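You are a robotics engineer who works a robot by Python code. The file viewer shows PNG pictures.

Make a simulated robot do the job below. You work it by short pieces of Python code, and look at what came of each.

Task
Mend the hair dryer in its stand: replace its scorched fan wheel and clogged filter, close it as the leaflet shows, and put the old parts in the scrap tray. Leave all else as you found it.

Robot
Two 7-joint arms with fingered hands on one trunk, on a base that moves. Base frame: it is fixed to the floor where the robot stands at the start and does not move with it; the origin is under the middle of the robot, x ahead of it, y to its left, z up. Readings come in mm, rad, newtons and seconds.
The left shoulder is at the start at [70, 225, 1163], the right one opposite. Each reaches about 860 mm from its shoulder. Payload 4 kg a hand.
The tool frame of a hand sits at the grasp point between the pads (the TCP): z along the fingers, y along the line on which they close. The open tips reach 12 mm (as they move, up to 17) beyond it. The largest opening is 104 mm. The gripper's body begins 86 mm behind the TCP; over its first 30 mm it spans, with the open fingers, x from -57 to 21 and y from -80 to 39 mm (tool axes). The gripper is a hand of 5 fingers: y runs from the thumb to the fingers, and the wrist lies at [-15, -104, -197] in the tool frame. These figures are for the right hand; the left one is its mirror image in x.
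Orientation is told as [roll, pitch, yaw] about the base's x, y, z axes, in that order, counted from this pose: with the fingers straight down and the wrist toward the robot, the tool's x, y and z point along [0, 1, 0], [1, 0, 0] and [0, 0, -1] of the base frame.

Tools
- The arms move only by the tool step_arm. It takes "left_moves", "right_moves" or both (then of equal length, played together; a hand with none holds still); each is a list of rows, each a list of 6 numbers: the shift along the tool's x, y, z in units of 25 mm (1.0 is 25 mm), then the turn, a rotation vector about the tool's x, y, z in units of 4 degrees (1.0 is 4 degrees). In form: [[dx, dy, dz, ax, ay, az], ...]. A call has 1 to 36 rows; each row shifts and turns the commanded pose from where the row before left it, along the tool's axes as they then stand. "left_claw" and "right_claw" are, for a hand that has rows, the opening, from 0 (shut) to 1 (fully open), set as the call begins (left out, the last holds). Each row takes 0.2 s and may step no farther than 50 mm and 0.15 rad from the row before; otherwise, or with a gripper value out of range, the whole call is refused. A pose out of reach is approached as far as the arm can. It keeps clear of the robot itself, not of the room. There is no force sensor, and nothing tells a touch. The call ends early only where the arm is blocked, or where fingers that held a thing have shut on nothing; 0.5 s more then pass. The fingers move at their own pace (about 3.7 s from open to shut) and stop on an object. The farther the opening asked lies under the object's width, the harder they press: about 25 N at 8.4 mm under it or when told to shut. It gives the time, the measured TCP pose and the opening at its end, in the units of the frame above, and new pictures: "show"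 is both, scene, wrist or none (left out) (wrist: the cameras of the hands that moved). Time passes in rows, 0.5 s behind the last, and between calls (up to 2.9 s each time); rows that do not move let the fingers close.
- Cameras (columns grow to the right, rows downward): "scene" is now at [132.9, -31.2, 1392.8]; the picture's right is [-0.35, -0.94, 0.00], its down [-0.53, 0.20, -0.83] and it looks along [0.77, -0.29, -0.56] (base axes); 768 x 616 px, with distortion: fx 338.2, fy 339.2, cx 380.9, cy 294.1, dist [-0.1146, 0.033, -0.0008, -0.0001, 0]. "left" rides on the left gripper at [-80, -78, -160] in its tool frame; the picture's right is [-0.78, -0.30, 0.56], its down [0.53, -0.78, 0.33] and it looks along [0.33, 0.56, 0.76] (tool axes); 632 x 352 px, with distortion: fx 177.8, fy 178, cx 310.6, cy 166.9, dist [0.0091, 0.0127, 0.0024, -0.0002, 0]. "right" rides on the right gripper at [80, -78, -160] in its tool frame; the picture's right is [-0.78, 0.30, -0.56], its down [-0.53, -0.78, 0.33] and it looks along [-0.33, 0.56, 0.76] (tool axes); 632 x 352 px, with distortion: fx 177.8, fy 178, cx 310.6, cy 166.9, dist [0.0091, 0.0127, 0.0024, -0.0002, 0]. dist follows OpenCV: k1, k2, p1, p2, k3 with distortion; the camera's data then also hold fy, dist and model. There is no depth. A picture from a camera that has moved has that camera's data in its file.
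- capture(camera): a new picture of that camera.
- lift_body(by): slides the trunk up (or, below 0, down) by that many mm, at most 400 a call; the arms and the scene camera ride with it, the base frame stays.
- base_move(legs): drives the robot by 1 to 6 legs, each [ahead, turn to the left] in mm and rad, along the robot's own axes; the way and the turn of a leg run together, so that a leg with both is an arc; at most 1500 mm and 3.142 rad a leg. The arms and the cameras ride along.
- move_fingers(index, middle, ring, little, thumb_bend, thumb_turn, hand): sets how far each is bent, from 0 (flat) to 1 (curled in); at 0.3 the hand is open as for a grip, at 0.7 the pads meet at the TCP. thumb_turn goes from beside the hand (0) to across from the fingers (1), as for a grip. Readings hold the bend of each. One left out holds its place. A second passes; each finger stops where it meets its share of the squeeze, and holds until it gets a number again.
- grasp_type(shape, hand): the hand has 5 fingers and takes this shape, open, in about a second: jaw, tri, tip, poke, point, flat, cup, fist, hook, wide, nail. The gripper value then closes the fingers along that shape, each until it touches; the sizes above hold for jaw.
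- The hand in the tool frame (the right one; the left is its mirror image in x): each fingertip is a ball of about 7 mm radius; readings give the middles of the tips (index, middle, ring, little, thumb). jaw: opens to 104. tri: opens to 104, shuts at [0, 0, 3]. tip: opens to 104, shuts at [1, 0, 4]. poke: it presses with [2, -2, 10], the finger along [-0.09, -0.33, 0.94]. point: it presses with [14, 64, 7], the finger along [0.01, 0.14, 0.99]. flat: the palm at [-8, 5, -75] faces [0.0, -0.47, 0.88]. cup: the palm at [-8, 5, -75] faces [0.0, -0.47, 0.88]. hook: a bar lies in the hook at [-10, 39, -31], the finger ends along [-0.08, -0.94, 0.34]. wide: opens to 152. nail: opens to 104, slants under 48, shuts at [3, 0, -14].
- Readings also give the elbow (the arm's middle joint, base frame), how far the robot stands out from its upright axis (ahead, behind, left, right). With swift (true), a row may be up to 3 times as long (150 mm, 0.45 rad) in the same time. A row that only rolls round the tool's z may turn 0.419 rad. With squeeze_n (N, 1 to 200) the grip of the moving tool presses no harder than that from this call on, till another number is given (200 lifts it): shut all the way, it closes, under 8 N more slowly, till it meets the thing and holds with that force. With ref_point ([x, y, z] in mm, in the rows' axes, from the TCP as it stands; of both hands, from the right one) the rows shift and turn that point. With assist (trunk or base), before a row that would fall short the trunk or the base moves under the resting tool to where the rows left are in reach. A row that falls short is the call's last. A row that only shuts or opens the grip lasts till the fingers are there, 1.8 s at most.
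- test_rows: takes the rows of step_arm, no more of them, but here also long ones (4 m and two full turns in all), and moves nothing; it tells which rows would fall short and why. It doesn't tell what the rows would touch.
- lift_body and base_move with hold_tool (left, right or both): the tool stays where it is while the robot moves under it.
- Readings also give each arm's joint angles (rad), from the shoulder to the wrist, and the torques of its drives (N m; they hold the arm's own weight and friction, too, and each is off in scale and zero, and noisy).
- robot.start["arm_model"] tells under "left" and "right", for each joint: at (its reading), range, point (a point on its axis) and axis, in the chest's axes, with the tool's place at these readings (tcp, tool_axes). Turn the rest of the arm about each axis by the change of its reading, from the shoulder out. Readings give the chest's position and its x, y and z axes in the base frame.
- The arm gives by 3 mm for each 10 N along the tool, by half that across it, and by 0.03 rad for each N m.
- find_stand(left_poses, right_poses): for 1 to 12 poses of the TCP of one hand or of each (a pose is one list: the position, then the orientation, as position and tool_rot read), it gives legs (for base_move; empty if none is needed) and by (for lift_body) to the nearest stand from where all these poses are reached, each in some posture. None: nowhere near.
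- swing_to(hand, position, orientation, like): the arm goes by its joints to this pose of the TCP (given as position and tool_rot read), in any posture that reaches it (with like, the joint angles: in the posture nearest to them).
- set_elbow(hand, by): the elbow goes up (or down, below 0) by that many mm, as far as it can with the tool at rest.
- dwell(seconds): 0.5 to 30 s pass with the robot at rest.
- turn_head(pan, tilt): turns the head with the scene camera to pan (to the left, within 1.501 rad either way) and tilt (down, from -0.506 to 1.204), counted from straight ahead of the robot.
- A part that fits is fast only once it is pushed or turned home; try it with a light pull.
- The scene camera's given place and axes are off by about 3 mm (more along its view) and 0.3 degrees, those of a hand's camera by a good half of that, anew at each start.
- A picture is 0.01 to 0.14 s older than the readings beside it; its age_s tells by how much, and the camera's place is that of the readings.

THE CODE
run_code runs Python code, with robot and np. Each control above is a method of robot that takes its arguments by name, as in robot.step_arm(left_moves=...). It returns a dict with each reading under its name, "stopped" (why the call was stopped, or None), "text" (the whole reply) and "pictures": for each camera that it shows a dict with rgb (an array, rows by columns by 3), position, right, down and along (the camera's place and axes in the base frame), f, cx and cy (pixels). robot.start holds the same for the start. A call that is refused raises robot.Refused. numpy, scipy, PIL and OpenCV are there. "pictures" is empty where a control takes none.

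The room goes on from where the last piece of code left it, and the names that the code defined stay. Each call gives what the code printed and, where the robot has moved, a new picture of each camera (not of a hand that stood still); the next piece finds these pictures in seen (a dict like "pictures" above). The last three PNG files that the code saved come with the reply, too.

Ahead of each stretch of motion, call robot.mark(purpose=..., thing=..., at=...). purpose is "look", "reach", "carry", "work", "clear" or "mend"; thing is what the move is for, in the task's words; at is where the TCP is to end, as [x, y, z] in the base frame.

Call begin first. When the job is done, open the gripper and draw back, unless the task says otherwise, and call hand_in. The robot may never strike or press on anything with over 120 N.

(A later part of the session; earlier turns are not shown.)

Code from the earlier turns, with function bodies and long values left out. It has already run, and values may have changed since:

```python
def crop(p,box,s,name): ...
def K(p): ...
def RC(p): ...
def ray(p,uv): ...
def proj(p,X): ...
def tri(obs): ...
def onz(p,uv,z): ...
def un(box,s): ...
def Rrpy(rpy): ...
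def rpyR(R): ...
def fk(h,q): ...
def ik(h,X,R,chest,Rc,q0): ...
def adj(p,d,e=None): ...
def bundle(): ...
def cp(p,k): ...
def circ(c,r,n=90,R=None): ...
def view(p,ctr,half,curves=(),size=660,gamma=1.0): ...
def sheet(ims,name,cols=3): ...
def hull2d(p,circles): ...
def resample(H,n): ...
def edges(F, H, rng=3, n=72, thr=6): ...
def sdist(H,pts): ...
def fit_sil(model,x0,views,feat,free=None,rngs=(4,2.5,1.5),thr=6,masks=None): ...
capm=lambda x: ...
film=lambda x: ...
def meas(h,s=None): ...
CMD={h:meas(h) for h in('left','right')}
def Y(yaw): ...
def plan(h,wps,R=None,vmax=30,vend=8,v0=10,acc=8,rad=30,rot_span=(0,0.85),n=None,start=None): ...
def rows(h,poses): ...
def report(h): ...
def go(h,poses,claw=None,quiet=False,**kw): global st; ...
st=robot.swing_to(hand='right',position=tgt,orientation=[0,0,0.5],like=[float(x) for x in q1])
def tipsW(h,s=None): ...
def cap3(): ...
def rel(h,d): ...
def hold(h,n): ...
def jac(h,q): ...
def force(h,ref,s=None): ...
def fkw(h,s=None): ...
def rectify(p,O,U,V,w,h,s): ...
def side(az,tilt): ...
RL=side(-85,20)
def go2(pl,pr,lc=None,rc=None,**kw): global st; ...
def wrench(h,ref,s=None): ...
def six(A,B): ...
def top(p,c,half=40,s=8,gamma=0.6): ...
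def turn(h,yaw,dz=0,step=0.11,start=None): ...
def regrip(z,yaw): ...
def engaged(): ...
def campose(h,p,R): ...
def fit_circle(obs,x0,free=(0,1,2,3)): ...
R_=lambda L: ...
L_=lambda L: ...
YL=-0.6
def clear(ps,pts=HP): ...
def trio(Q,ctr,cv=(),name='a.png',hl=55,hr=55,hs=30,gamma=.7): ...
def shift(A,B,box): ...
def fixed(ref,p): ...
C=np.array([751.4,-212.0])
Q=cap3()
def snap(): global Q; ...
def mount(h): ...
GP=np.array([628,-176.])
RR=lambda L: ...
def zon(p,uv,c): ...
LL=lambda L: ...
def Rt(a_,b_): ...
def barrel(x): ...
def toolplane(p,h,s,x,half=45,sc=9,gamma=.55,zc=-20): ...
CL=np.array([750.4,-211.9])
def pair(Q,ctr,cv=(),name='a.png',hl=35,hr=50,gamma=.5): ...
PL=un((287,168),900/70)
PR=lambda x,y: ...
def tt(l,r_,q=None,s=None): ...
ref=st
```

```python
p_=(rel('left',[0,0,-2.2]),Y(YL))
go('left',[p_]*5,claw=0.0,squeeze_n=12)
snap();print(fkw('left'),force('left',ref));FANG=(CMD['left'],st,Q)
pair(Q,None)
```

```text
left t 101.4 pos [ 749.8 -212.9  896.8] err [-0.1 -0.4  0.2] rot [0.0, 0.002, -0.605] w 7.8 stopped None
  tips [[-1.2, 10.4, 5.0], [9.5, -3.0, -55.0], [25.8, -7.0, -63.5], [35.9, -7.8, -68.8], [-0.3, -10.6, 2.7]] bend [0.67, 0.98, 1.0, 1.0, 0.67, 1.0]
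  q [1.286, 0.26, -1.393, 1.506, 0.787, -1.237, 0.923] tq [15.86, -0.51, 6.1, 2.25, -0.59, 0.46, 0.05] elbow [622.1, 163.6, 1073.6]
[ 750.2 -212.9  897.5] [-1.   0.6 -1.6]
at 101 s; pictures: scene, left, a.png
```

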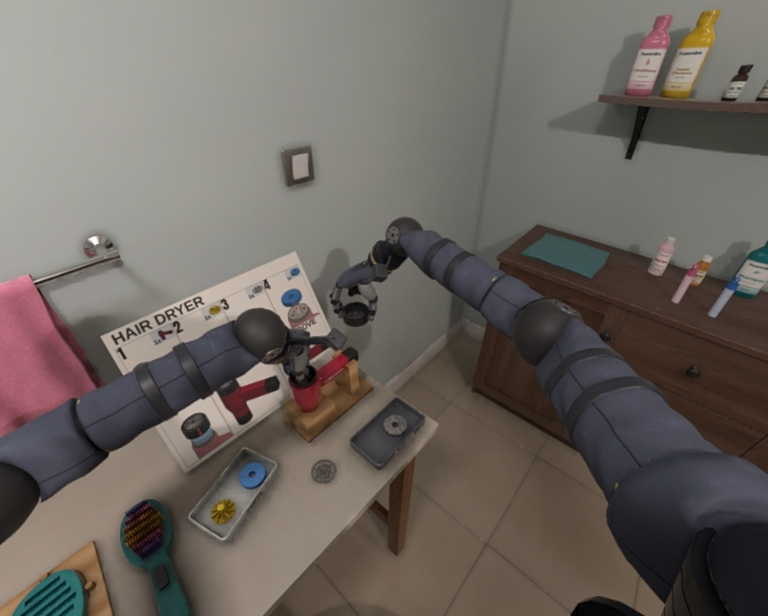

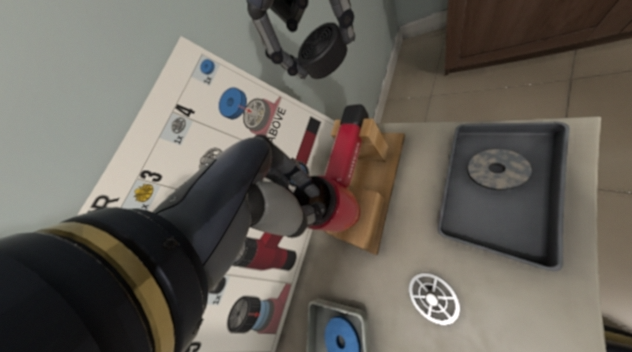

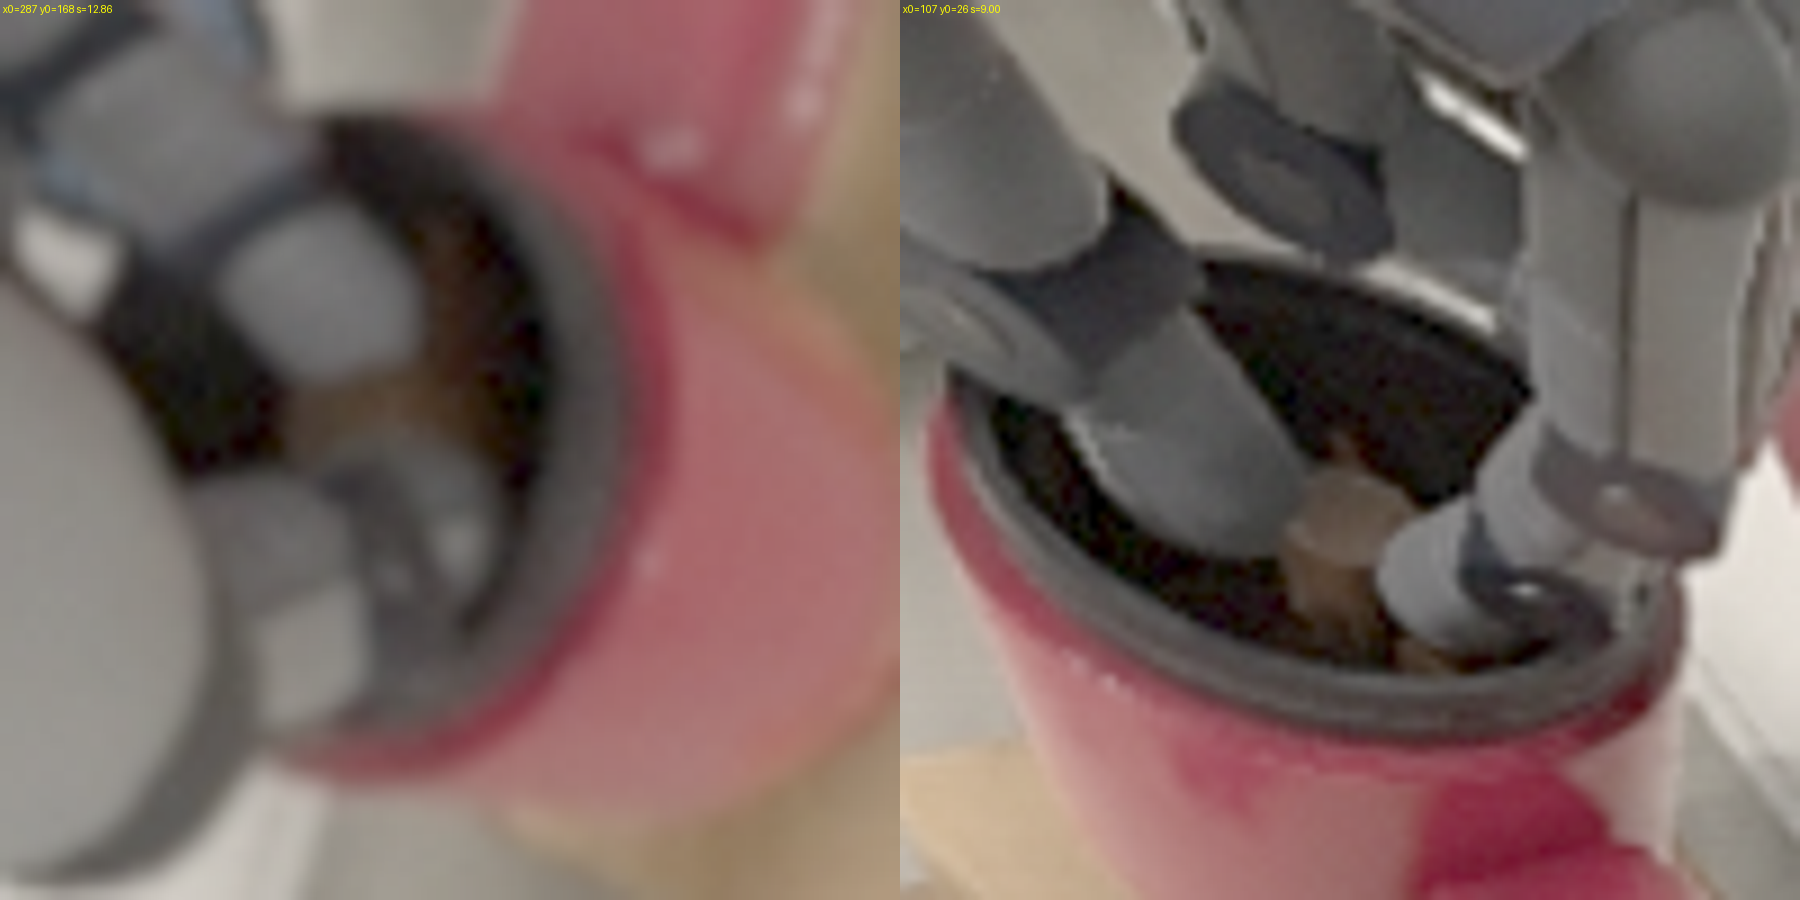

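```python
robot.mark(purpose='carry',thing='scorched fan wheel',at=[614,-291,786])
go('left',plan('left',[rel('left',[0.2,0.2,8])],vmax=3,v0=2,vend=3,acc=1))
snap();print(fkw('left'),force('left',ref))
pair(Q,None)
```

```text
left t 102.7 pos [ 751.3 -213.6  902.8] err [ 1.2 -1.3 -1.8] rot [0.0, 0.004, -0.605] w 6.1 stopped None
  tips [[-1.7, 11.1, 3.7], [9.3, -2.0, -58.9], [24.8, -4.4, -65.4], [36.8, -6.2, -71.3], [-1.1, -10.0, 3.5]] bend [0.66, 1.0, 1.0, 1.0, 0.68, 1.0]
  q [1.295, 0.26, -1.384, 1.51, 0.799, -1.251, 0.92] tq [19.45, -0.58, 8.93, 3.0, -1.19, 0.73, 0.06] elbow [620.5, 163.0, 1079.6]
[ 749.8 -212.6  904.4] [-0.9  1.9  6. ]
at 103 s; pictures: scene, left, a.png
```

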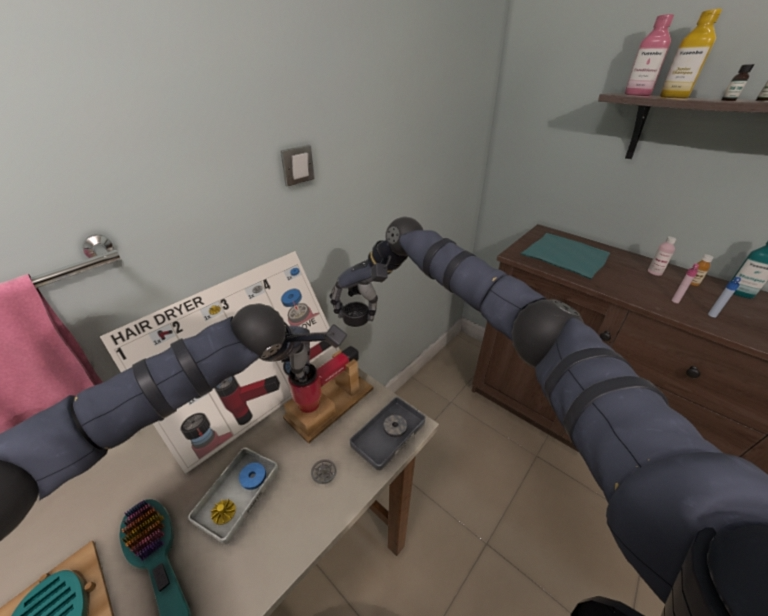

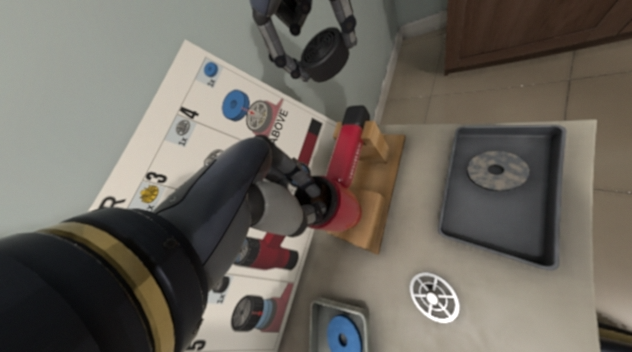

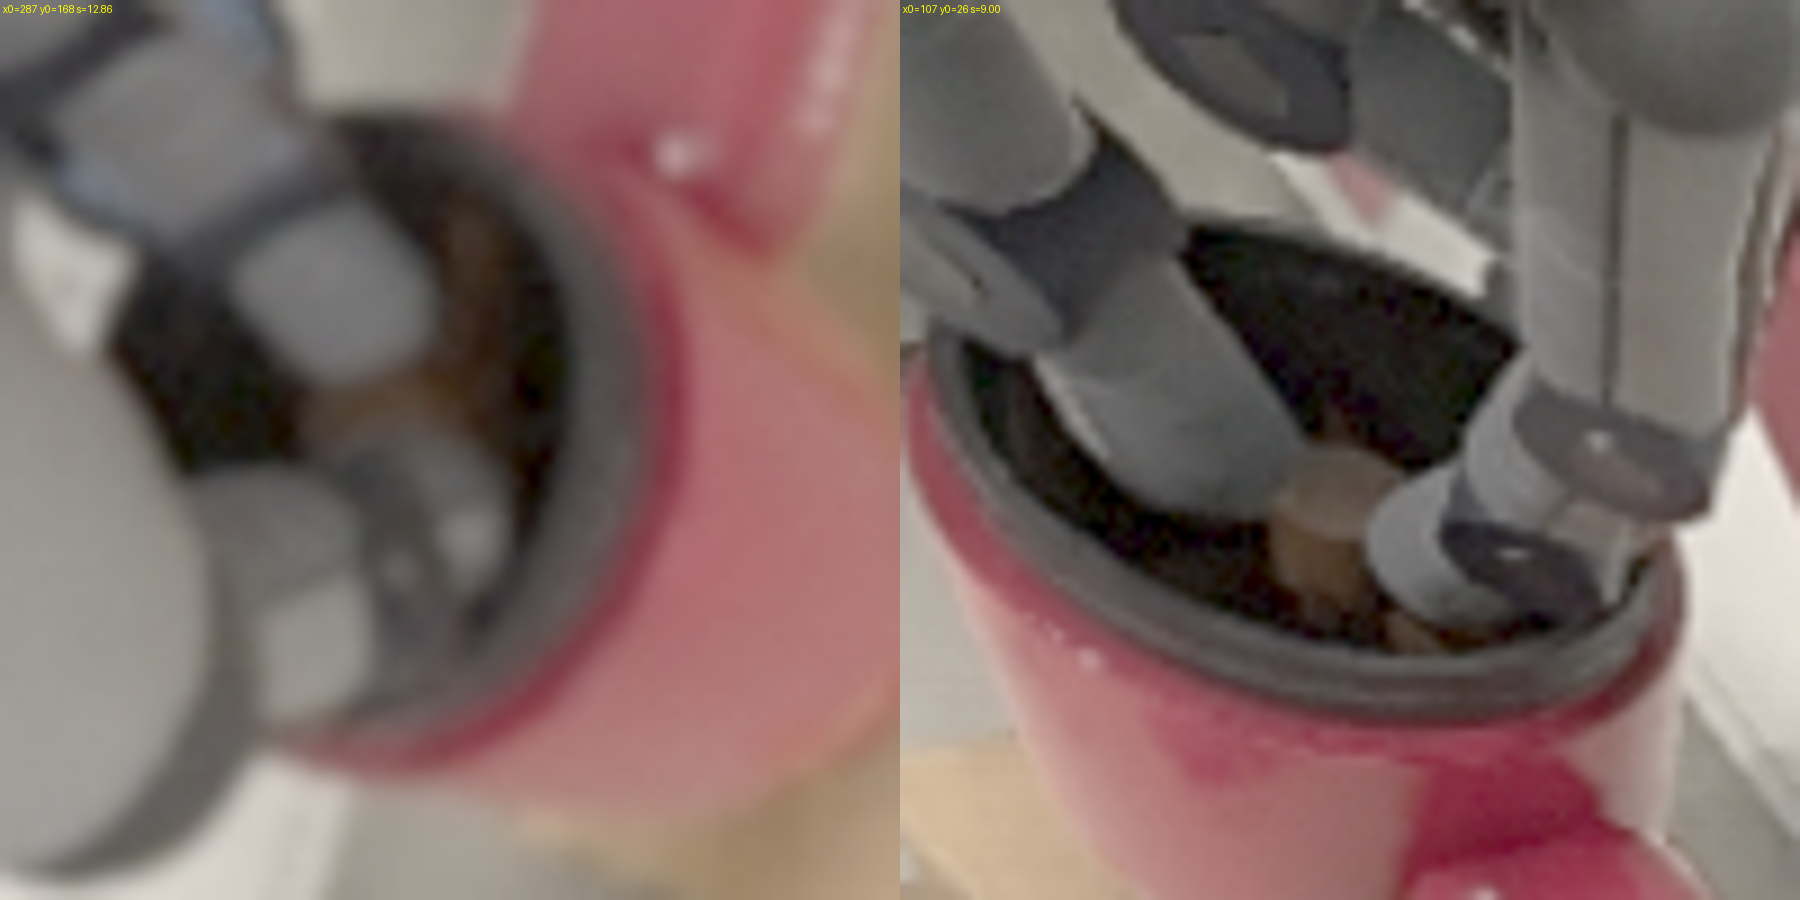

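```python
CP=np.array([570,-112.])
pr=plan('right',[[740,-410,935],[600,-320,870],[*CP,840],[*CP,779]],Y(0.65),vmax=32,vend=4,v0=10,acc=7,rad=[50,70,40])
pl=plan('left',[[750,-212.4,897.5]],vmax=3)
pl=pl+[pl[-1]]*(len(pr)-len(pl))
t=robot.test_rows(left_moves=rows('left',pl),right_moves=rows('right',pr))['text'];print(len(pr),t)
print([p.round().tolist() for p,_ in pr])
assert 'every row' in t
robot.mark(purpose='carry',thing='hair dryer cap',at=[570,-112,779])
go2(pl,pr)
snap();print(fkw('right'))
trio(Q,[*CP,775],[circ([*CP,763.5],29.7)],hl=60,hr=60)
```

```text
20 every row is in reach
left fingertips at the last pose, as now bent (base frame): [[758.0, -220.0, 894.0], [754.0, -204.0, 957.0], [761.0, -190.0, 963.0], [767.0, -179.0, 969.0], [742.0, -208.0, 895.0]]
right fingertips at the last pose, as now bent (base frame): [[590.0, -86.0, 774.0], [600.0, -101.0, 774.0], [581.0, -135.0, 843.0], [588.0, -145.0, 848.0], [542.0, -134.0, 775.0]]
[[817.0, -383.0, 929.0], [801.0, -389.0, 930.0], [779.0, -396.0, 932.0], [749.0, -400.0, 931.0], [719.0, -394.0, 924.0], [693.0, -380.0, 913.0], [668.0, -364.0, 902.0], [644.0, -347.0, 890.0], [622.0, -327.0, 880.0], [606.0, -302.0, 871.0], [595.0, -273.0, 864.0], [589.0, -243.0, 859.0], [584.0, -212.0, 854.0], [580.0, -181.0, 850.0], [575.0, -150.0, 845.0], [571.0, -122.0, 833.0], [570.0, -112.0, 812.0], [570.0, -112.0, 794.0], [570.0, -112.0, 783.0], [570.0, -112.0, 779.0]]
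left t 107.8 pos [ 749.9 -212.7  897.6] err [-0.1 -0.3  0.1] rot [0.0, 0.002, -0.605] w 7.8 stopped None
  tips [[-0.9, 11.1, 3.6], [9.2, -1.7, -58.0], [24.8, -4.4, -65.4], [37.4, -6.5, -69.2], [-1.1, -10.7, 2.8]] bend [0.66, 1.0, 1.0, 1.0, 0.67, 1.0]
  q [1.285, 0.26, -1.389, 1.508, 0.787, -1.241, 0.922] tq [16.35, -0.26, 6.37, 2.32, -0.67, 0.38, 0.06] elbow [620.3, 166.1, 1078.2]
right t 107.8 pos [ 569.8 -112.8  777.5] err [-0.2 -0.8 -1.5] rot [0.0, 0.002, 0.654] w 45.7 stopped None
  tips [[9.1, 32.7, 4.1], [-9.0, 30.2, 3.9], [-25.3, -4.9, -65.4], [-36.5, -5.4, -70.0], [-0.2, -35.5, 3.0]] bend [0.51, 0.52, 1.0, 1.0, 0.55, 1.0]
  q [0.819, 0.562, -1.393, 2.056, 0.564, -1.082, 0.581] tq [11.24, 1.07, 5.04, 4.14, -0.19, 0.54, 0.08] elbow [355.9, -466.0, 965.2]
[ 569.4 -112.1  778.7]
at 108 s; pictures: scene, right, left, a.png
```

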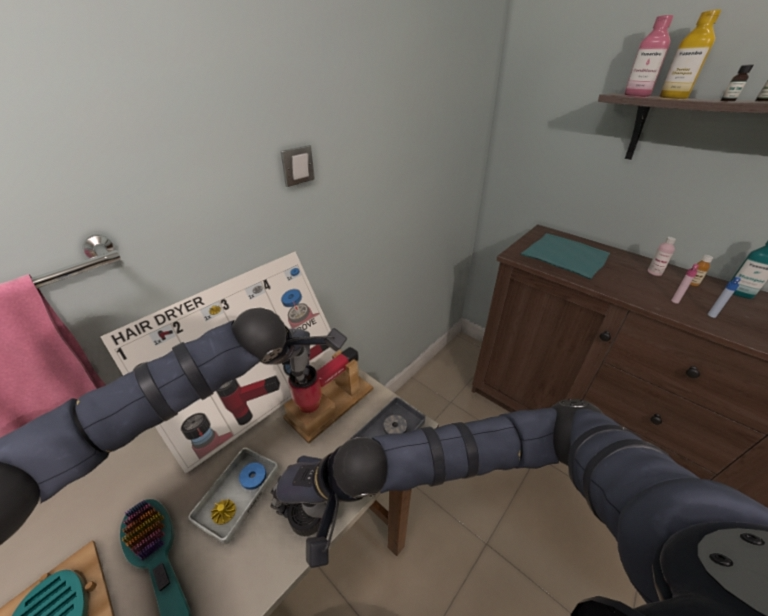

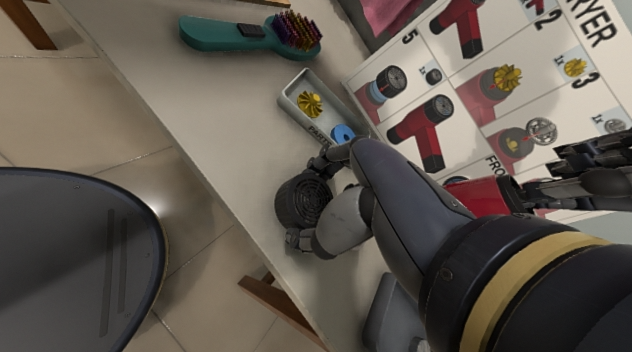

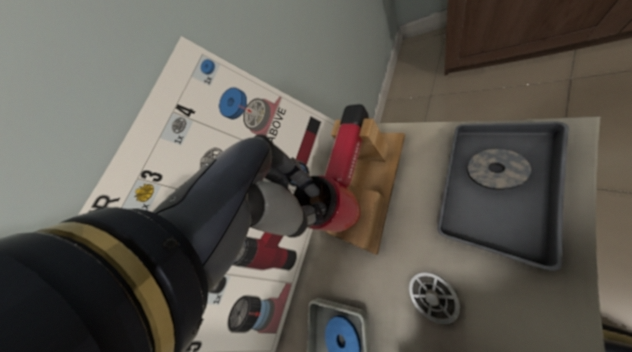

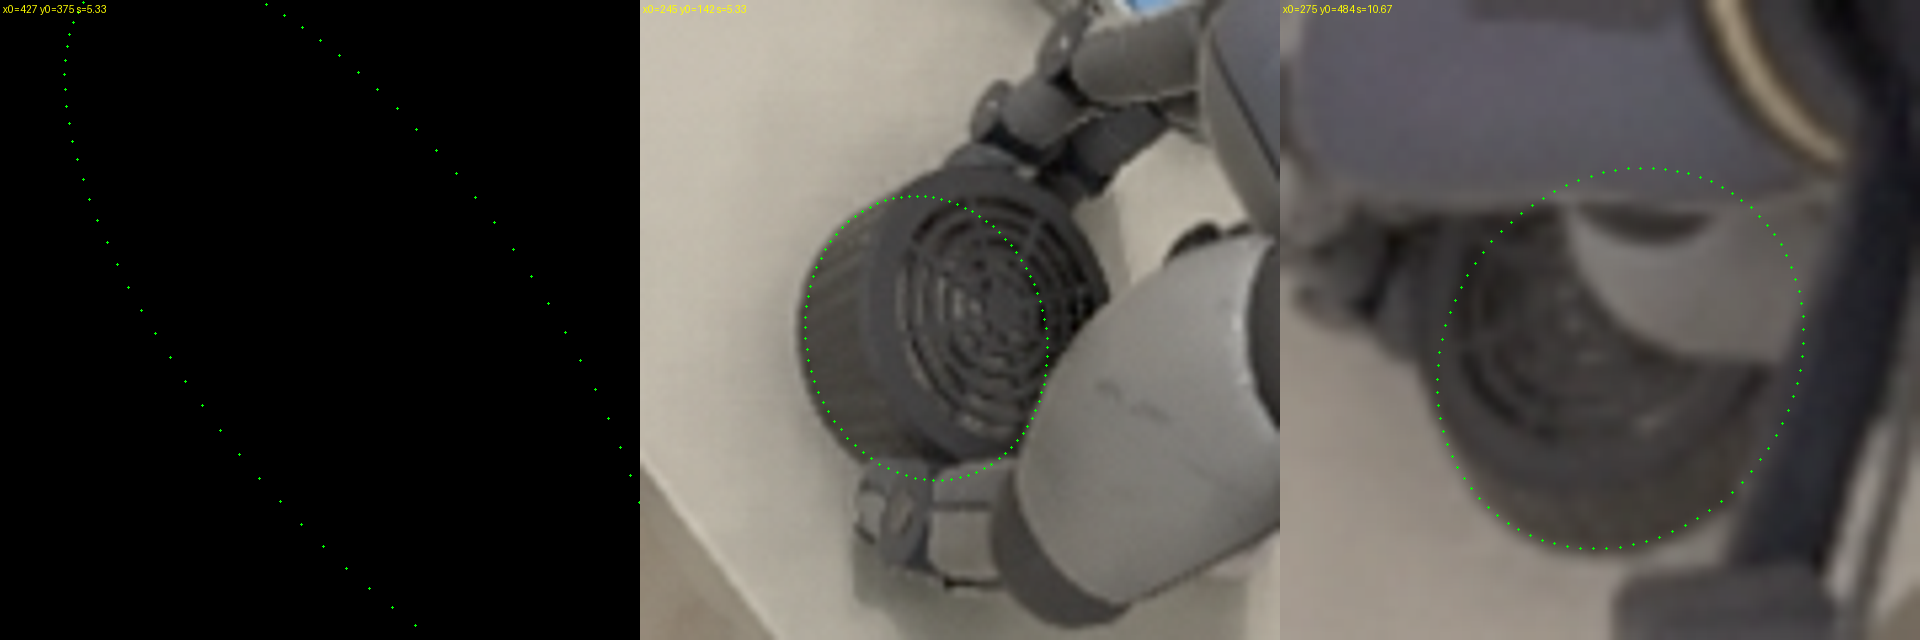

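```python
CAPSET=(CMD['right'],st,Q)
robot.mark(purpose='clear',thing='hair dryer cap',at=[605,-255,900])
p_=(rel('right',[0,0,-1]),Y(0.65))
pr=[p_]*3+plan('right',[[*CP,845],[605,-255,900]],vmax=32,vend=20,v0=8,acc=8,rad=35,start=p_)
pl=hold('left',3)+plan('left',[[750,-212.4,935],[749,-203,952]],vmax=14,vend=8,v0=3,acc=2.5,rad=10)
go2(pl,pr,lc=0.135,rc=0.68)
robot.mark(purpose='reach',thing='hair dryer barrel and scorched fan wheel',at=[751,-212,897])
robot.grasp_type(shape='tri',hand='left');robot.grasp_type(shape='tip',hand='right')
TL3=np.array([750.6,-212,867.5])+RL[:,2]*7.5
pl=plan('left',[[748,-176,950],TL3-RL[:,2]*58+[0,0,10],TL3],RL,vmax=18,vend=5,v0=8,acc=4,rot_span=(0.0,0.85),rad=[15,30])
CR=np.array([751.0,-212.0])
pr=plan('right',[[690,-245,950],[*CR,950],[*CR,922]],vmax=20,vend=5,v0=10,acc=4,rad=[30,15],n=len(pl)+2)
print(len(pl),clear(pl))
pl=pl+[pl[-1]]*2
t=robot.test_rows(left_moves=rows('left',pl),right_moves=rows('right',pr))['text'];print(t)
assert 'every row' in t and min(c_[0] for c_ in clear(pl[:-5]))>=4
go2(pl,pr,lc=0.72,rc=0.14)
snap()
cv=[circ([*CL,902],26.2),circ([*CL,896.8],6,24),np.vstack([tipsW('left'),tipsW('right')])]
trio(Q,[*C,895],cv,hl=55,hr=55,gamma=.5)
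```

```text
left t 110.6 pos [ 750.  -203.6  952.7] err [ 1.  -0.6  0.7] rot [0.0, 0.003, -0.603] w 14.2 stopped None
  tips [[-0.4, 14.2, 4.4], [7.5, -4.4, -48.0], [24.5, -7.1, -54.6], [35.9, -9.1, -61.9], [0.5, -14.7, 2.7]] bend [0.64, 0.93, 0.95, 0.96, 0.64, 1.0]
  q [1.374, 0.29, -1.347, 1.562, 0.878, -1.321, 0.906] tq [16.63, -0.86, 7.05, 1.73, -0.84, 0.64, 0.06] elbow [629.7, 174.0, 1103.7]
right t 110.6 pos [ 605.1 -254.5  899.5] err [ 0.1  0.5 -0.5] rot [0.0, 0.002, 0.654] w 72.3 stopped None
  tips [[9.0, 42.4, 4.1], [-8.2, 41.2, 3.5], [-24.5, -7.2, -55.2], [-36.2, -7.6, -61.6], [-0.9, -44.3, 3.7]] bend [0.43, 0.43, 0.95, 0.96, 0.42, 0.99]
  q [1.058, 0.92, -1.18, 2.096, 1.161, -1.065, 0.22] tq [11.21, 3.2, 5.88, 2.05, 0.01, 0.81, 0.04] elbow [313.6, -551.5, 1065.5]
19 [(26, 115), (26, 114), (26, 112), (24, 107), (20, 99), (14, 91), (10, 83), (7, 75), (7, 67), (8, 61), (9, 56), (9, 52), (8, 50), (7, 48), (6, 47), (6, 46), (4, 46), (1, 45), (-1, 45)]
every row is in reach
left fingertips at the last pose, as now bent (base frame): [[811.0, -220.0, 873.0], [810.0, -215.0, 855.0], [739.0, -160.0, 860.0], [736.0, -150.0, 853.0], [693.0, -226.0, 864.0]]
right fingertips at the last pose, as now bent (base frame): [[797.0, -177.0, 919.0], [753.0, -222.0, 967.0], [761.0, -236.0, 976.0], [767.0, -246.0, 983.0], [704.0, -248.0, 920.0]]
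left t 117.2 pos [ 751.6 -219.5  866. ] err [ 0.4 -0.5  1.1] rot [-1.217, 0.001, 0.085] w 77.0 stopped None
  tips [[-9.3, 43.6, 4.6], [8.5, 45.5, 3.8], [24.5, -7.1, -54.6], [35.9, -9.1, -61.9], [-0.2, -46.2, 3.4]] bend [0.41, 0.41, 0.95, 0.96, 0.4, 0.99]
  q [0.466, 0.323, -0.831, 1.653, 0.021, -0.517, 1.908] tq [11.7, -0.52, 3.52, 6.61, -0.62, 1.06, 0.04] elbow [475.6, 223.9, 881.3]
right t 117.2 pos [ 752.6 -211.8  919. ] err [ 1.6  0.2 -3. ] rot [0.0, 0.004, 0.651] w 12.7 stopped None
  tips [[-0.1, 14.1, 4.2], [-8.7, -5.0, -47.2], [-24.5, -7.2, -55.2], [-36.6, -7.9, -62.6], [0.1, -15.2, 3.1]] bend [0.64, 0.93, 0.95, 0.96, 0.65, 1.0]
  q [1.216, 0.497, -1.182, 1.525, 1.223, -1.117, 0.033] tq [16.3, -0.3, 6.18, 2.51, -0.03, 0.83, 0.0] elbow [429.7, -465.2, 1063.7]
at 117 s; pictures: scene, right, left, a.png
```

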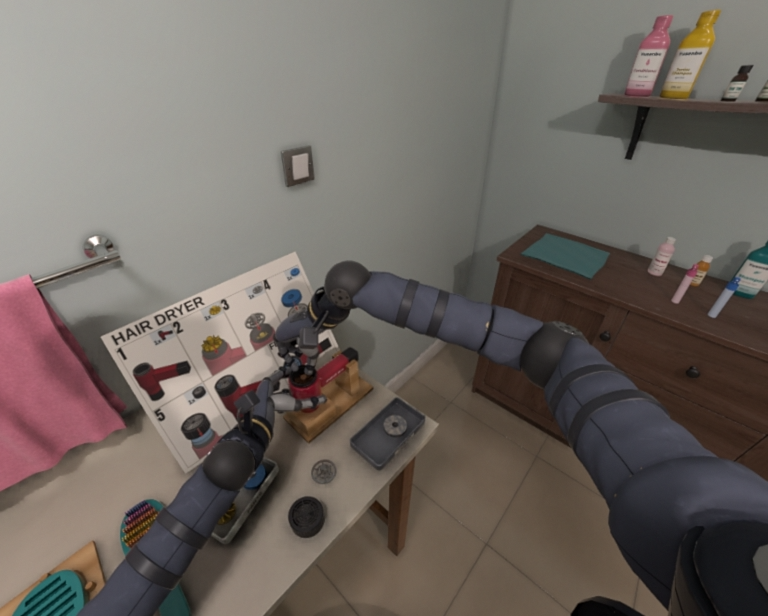

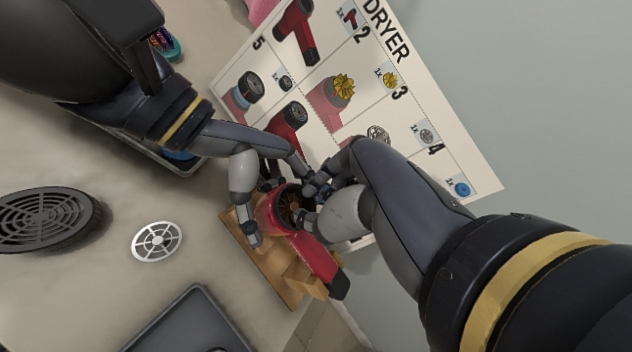

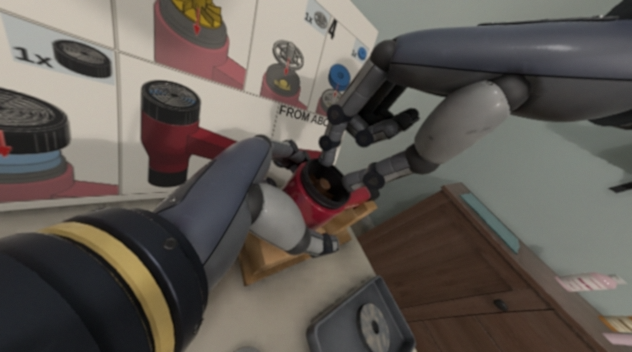

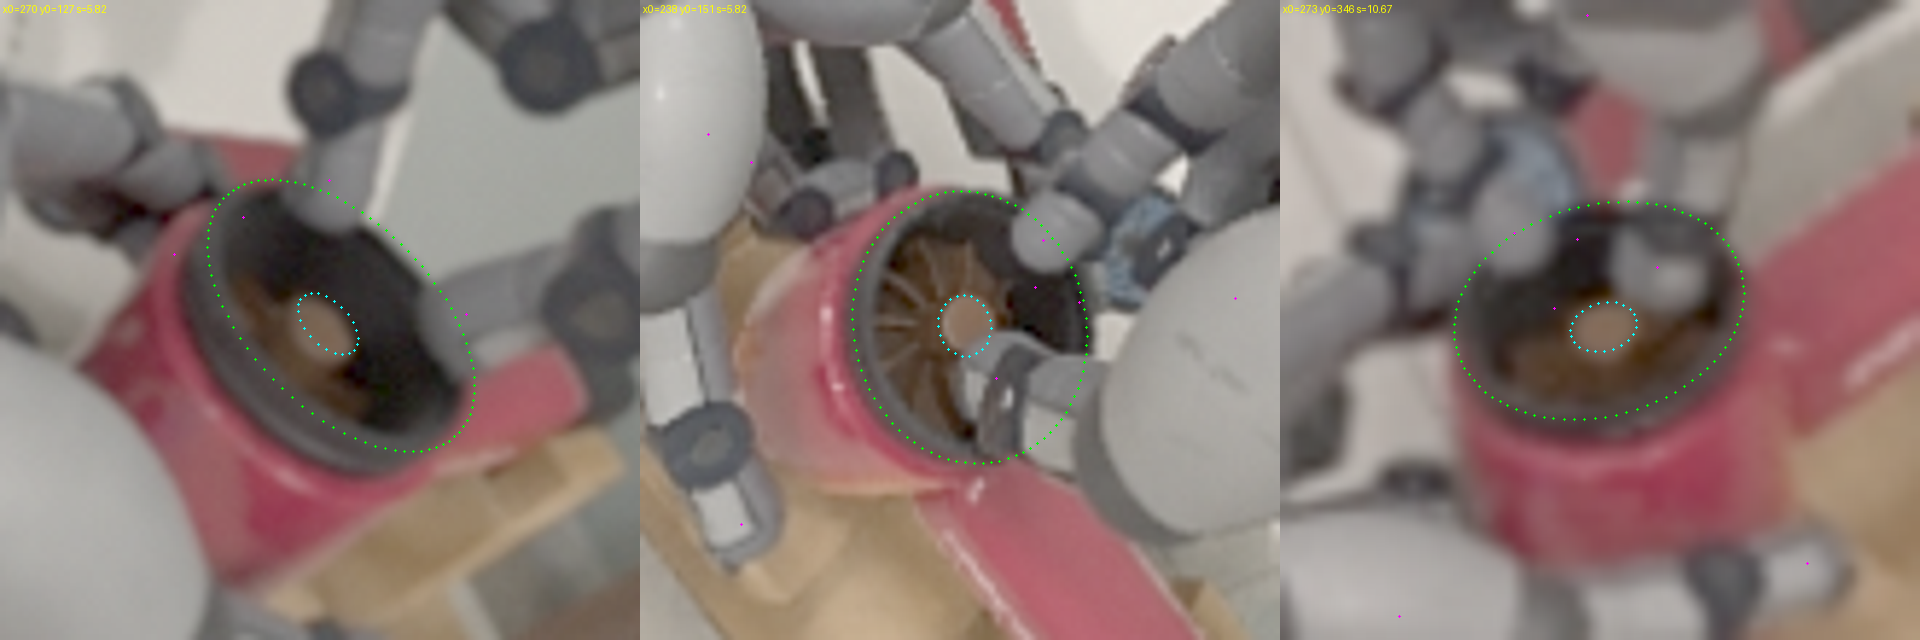

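```python
print(fkw('right'));pre=st
go2(hold('left',8),plan('right',[[750.4,-212,910]],vmax=4),lc=0.0,squeeze_n=25)
snap();print(fkw('right'),fkw('left'))
def pair2(Q,cv=(),name='a.png',gamma=.5):
    sheet([view(cp(Q['left'],'l'),(330,180),40,cv,900,gamma),view(cp(Q['right'],'r'),(300,203),36,cv,900,gamma)],name)
pair2(Q,[circ([*CR,902],26.2),circ([*CR,896.8],6,24),tipsW('right')])
```

```text
[ 750.9 -211.4  920.9]
left t 119.9 pos [ 751.5 -220.   866.1] err [ 0.3 -1.   1.2] rot [-1.217, 0.001, 0.085] w 46.1 stopped None
  tips [[-8.7, 31.7, 3.7], [9.5, 33.8, 3.4], [24.6, -7.2, -63.8], [36.3, -7.3, -69.3], [0.3, -31.8, 3.3]] bend [0.51, 0.5, 1.0, 1.0, 0.55, 1.0]
  q [0.468, 0.325, -0.831, 1.655, 0.023, -0.517, 1.908] tq [12.77, 1.37, 4.79, 6.47, -0.74, 1.0, 0.0] elbow [475.8, 229.1, 886.1]
right t 119.9 pos [ 750.1 -212.   907.8] err [-0.3  0.  -2.2] rot [0.0, 0.002, 0.651] w 12.7 stopped None
  tips [[-0.1, 14.1, 4.2], [-8.7, -5.0, -47.2], [-24.5, -7.2, -55.2], [-36.6, -7.9, -62.6], [0.1, -15.2, 3.1]] bend [0.64, 0.93, 0.95, 0.96, 0.65, 1.0]
  q [1.196, 0.497, -1.187, 1.52, 1.21, -1.098, 0.028] tq [16.49, 0.81, 6.01, 2.84, 0.1, 0.81, 0.07] elbow [427.1, -468.4, 1062.2]
[ 750.8 -211.6  909.3] [ 750.7 -219.3  866.1]
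at 120 s; pictures: scene, right, left, a.png
```

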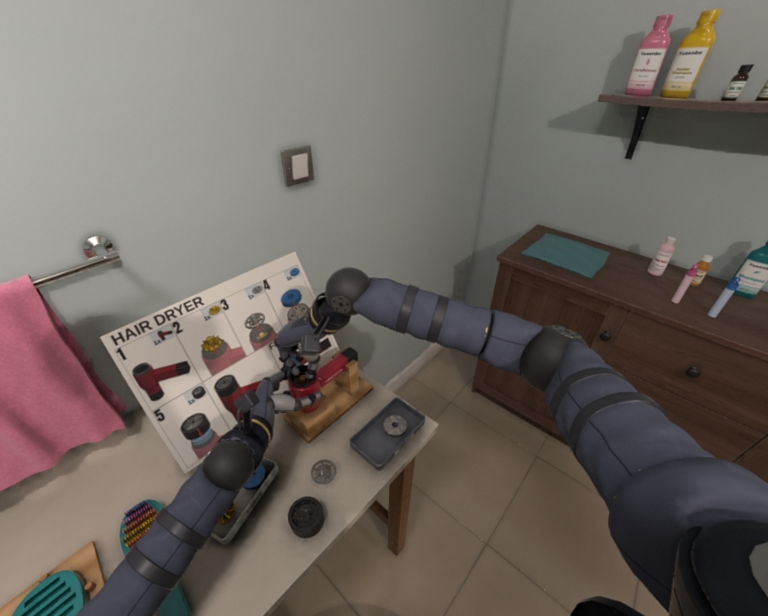

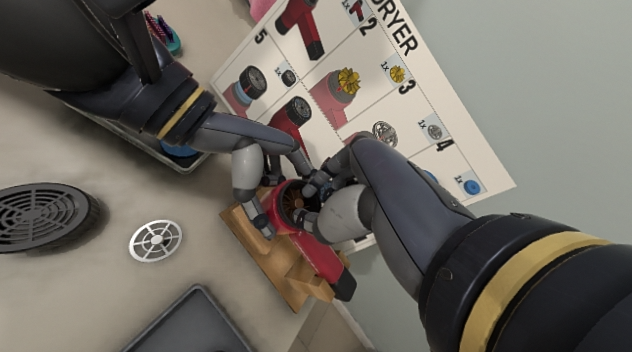

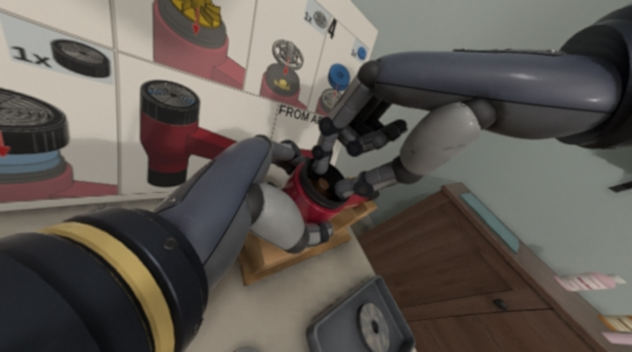

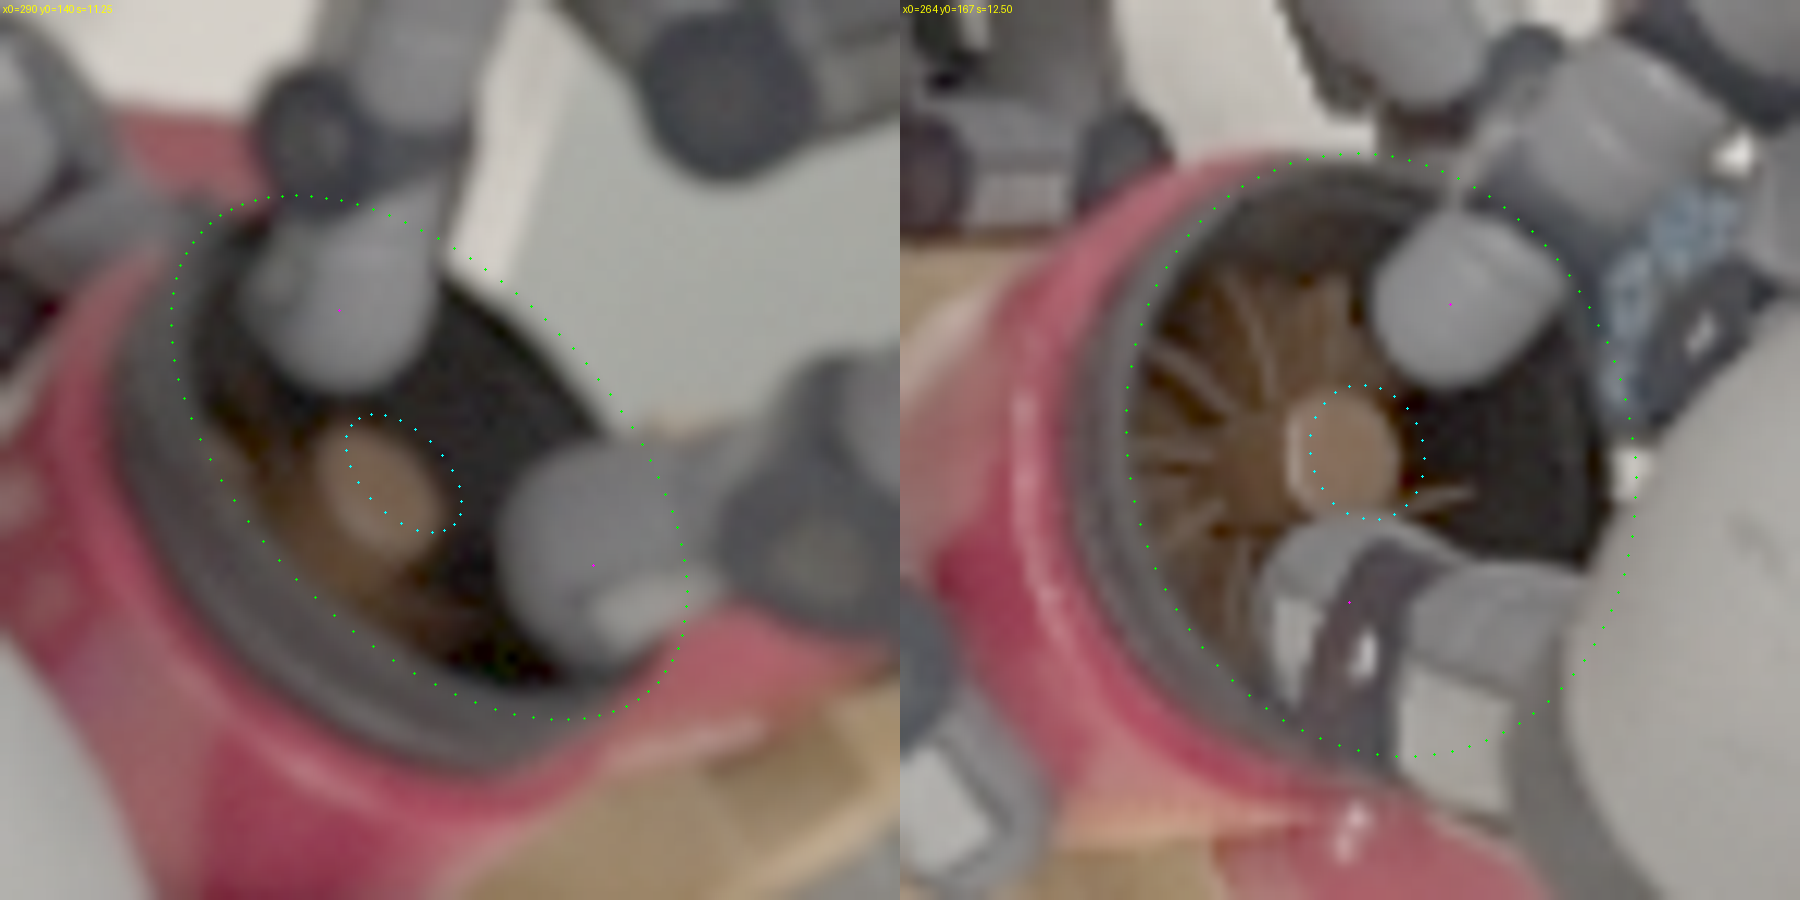

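```python
PL2=un((290,140),11.25);PR2=lambda x,y:un((264,167),12.5)(x-900,y)
def tt2(l,r_):
    X,e=tri([(cp(Q['left'],'l'),PL2(*l)),(cp(Q['right'],'r'),PR2(*r_))]);p,R=meas('right');return X,e,(R.T@(X-p)).round(1)
print('index',tt2((343,305),(1450,305)));print('thumb',tt2((600,555),(1355,615)));print('hub',tt2((378,488),(1343,456)))
```

```text
index (array([ 761.2, -203.6,  904.1]), [0.2, 0.2], array([-0. , 13.9,  3.7]))
thumb (array([ 738.5, -222.3,  904.7]), [0.5, 0.5], array([ -1.2, -15.5,   3.1]))
hub (array([ 750.9, -211.5,  893.6]), [0.4, 0.4], array([-0.1,  1. , 14.2]))
at 120 s; pictures: none, as the robot has not moved
```

```python
refR=st
go('right',plan('right',[[751.5,-210.9,904],[751.5,-210.9,897.5]],vmax=4,v0=4,vend=2,acc=1,rad=2))
p_=(rel('right',[0,0,-2.2]),Y(0.65))
go('right',[p_]*6,claw=0.0,squeeze_n=20)
snap();print(fkw('right'),force('right',refR));FANGR=(CMD['right'],st,Q);pair2(Q)
robot.mark(purpose='work',thing='scorched fan wheel',at=[751.5,-211,940])
go2(plan('left',[rel('left',[0,0,-4])],vmax=2),plan('right',[rel('right',[0,0,11])],vmax=3,v0=2,vend=3,acc=1))
snap();print(fkw('right'),force('right',refR),force('left',pre));pair2(Q,name='b.png')
```

```text
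right t 121.2 pos [ 752.1 -212.1  898.5] err [ 0.6 -1.2  1. ] rot [0.001, -0.002, 0.651] w 14.6 stopped None
  tips [[0.8, 12.6, 3.1], [-8.7, -5.0, -47.2], [-24.5, -7.2, -55.2], [-36.6, -7.9, -62.6], [0.2, -13.2, 2.1]] bend [0.66, 0.93, 0.95, 0.96, 0.65, 1.0]
  q [1.178, 0.494, -1.192, 1.513, 1.196, -1.079, 0.024] tq [13.79, 0.98, 4.82, 2.77, 0.16, 0.48, 0.02] elbow [426.2, -461.7, 1054.9]
right t 122.9 pos [ 751.9 -209.8  896.7] err [0.4 1.1 1.4] rot [0.0, -0.002, 0.652] w 8.3 stopped None
  tips [[2.1, 8.2, 3.4], [-8.7, -3.7, -56.4], [-24.4, -7.3, -63.7], [-35.8, -8.7, -69.0], [-0.7, -12.5, 1.6]] bend [0.69, 0.99, 1.0, 1.0, 0.65, 1.0]
  q [1.173, 0.492, -1.192, 1.511, 1.194, -1.073, 0.021] tq [14.12, 1.49, 5.08, 2.18, 0.01, 0.23, 0.0] elbow [427.0, -463.2, 1054.7]
[ 751.7 -209.6  896.5] [-1.  -1.2 -2.7]
left t 124.2 pos [ 751.1 -219.5  863.7] err [-0.1 -0.5  2.8] rot [-1.222, -0.005, 0.081] w 45.7 stopped None
  tips [[-8.7, 31.7, 3.7], [9.4, 32.4, 2.0], [25.3, -3.8, -66.3], [37.9, -6.5, -71.2], [-0.6, -32.5, 2.3]] bend [0.51, 0.5, 1.0, 1.0, 0.55, 1.0]
  q [0.464, 0.323, -0.829, 1.648, 0.019, -0.503, 1.906] tq [9.67, 2.49, 3.51, 4.32, -0.57, 0.02, -0.06] elbow [473.3, 225.0, 881.7]
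right t 124.2 pos [ 751.5 -210.8  905.1] err [ 0.   0.1 -1.2] rot [0.0, 0.0, 0.65] w 8.4 stopped None
  tips [[2.5, 9.1, 3.6], [-8.7, -1.9, -58.8], [-25.2, -3.7, -66.3], [-36.5, -6.3, -70.3], [1.2, -12.3, 2.5]] bend [0.68, 1.0, 1.0, 1.0, 0.65, 1.0]
  q [1.189, 0.492, -1.187, 1.517, 1.203, -1.094, 0.028] tq [16.56, 0.99, 6.27, 2.91, 0.11, 0.68, 0.11] elbow [427.0, -462.2, 1055.4]
[ 751.1 -209.7  905.8] [-0.8 -0.6  0.8] [-0.5  4.3 -3.5]
at 124 s; pictures: scene, right, a.png, b.png
```

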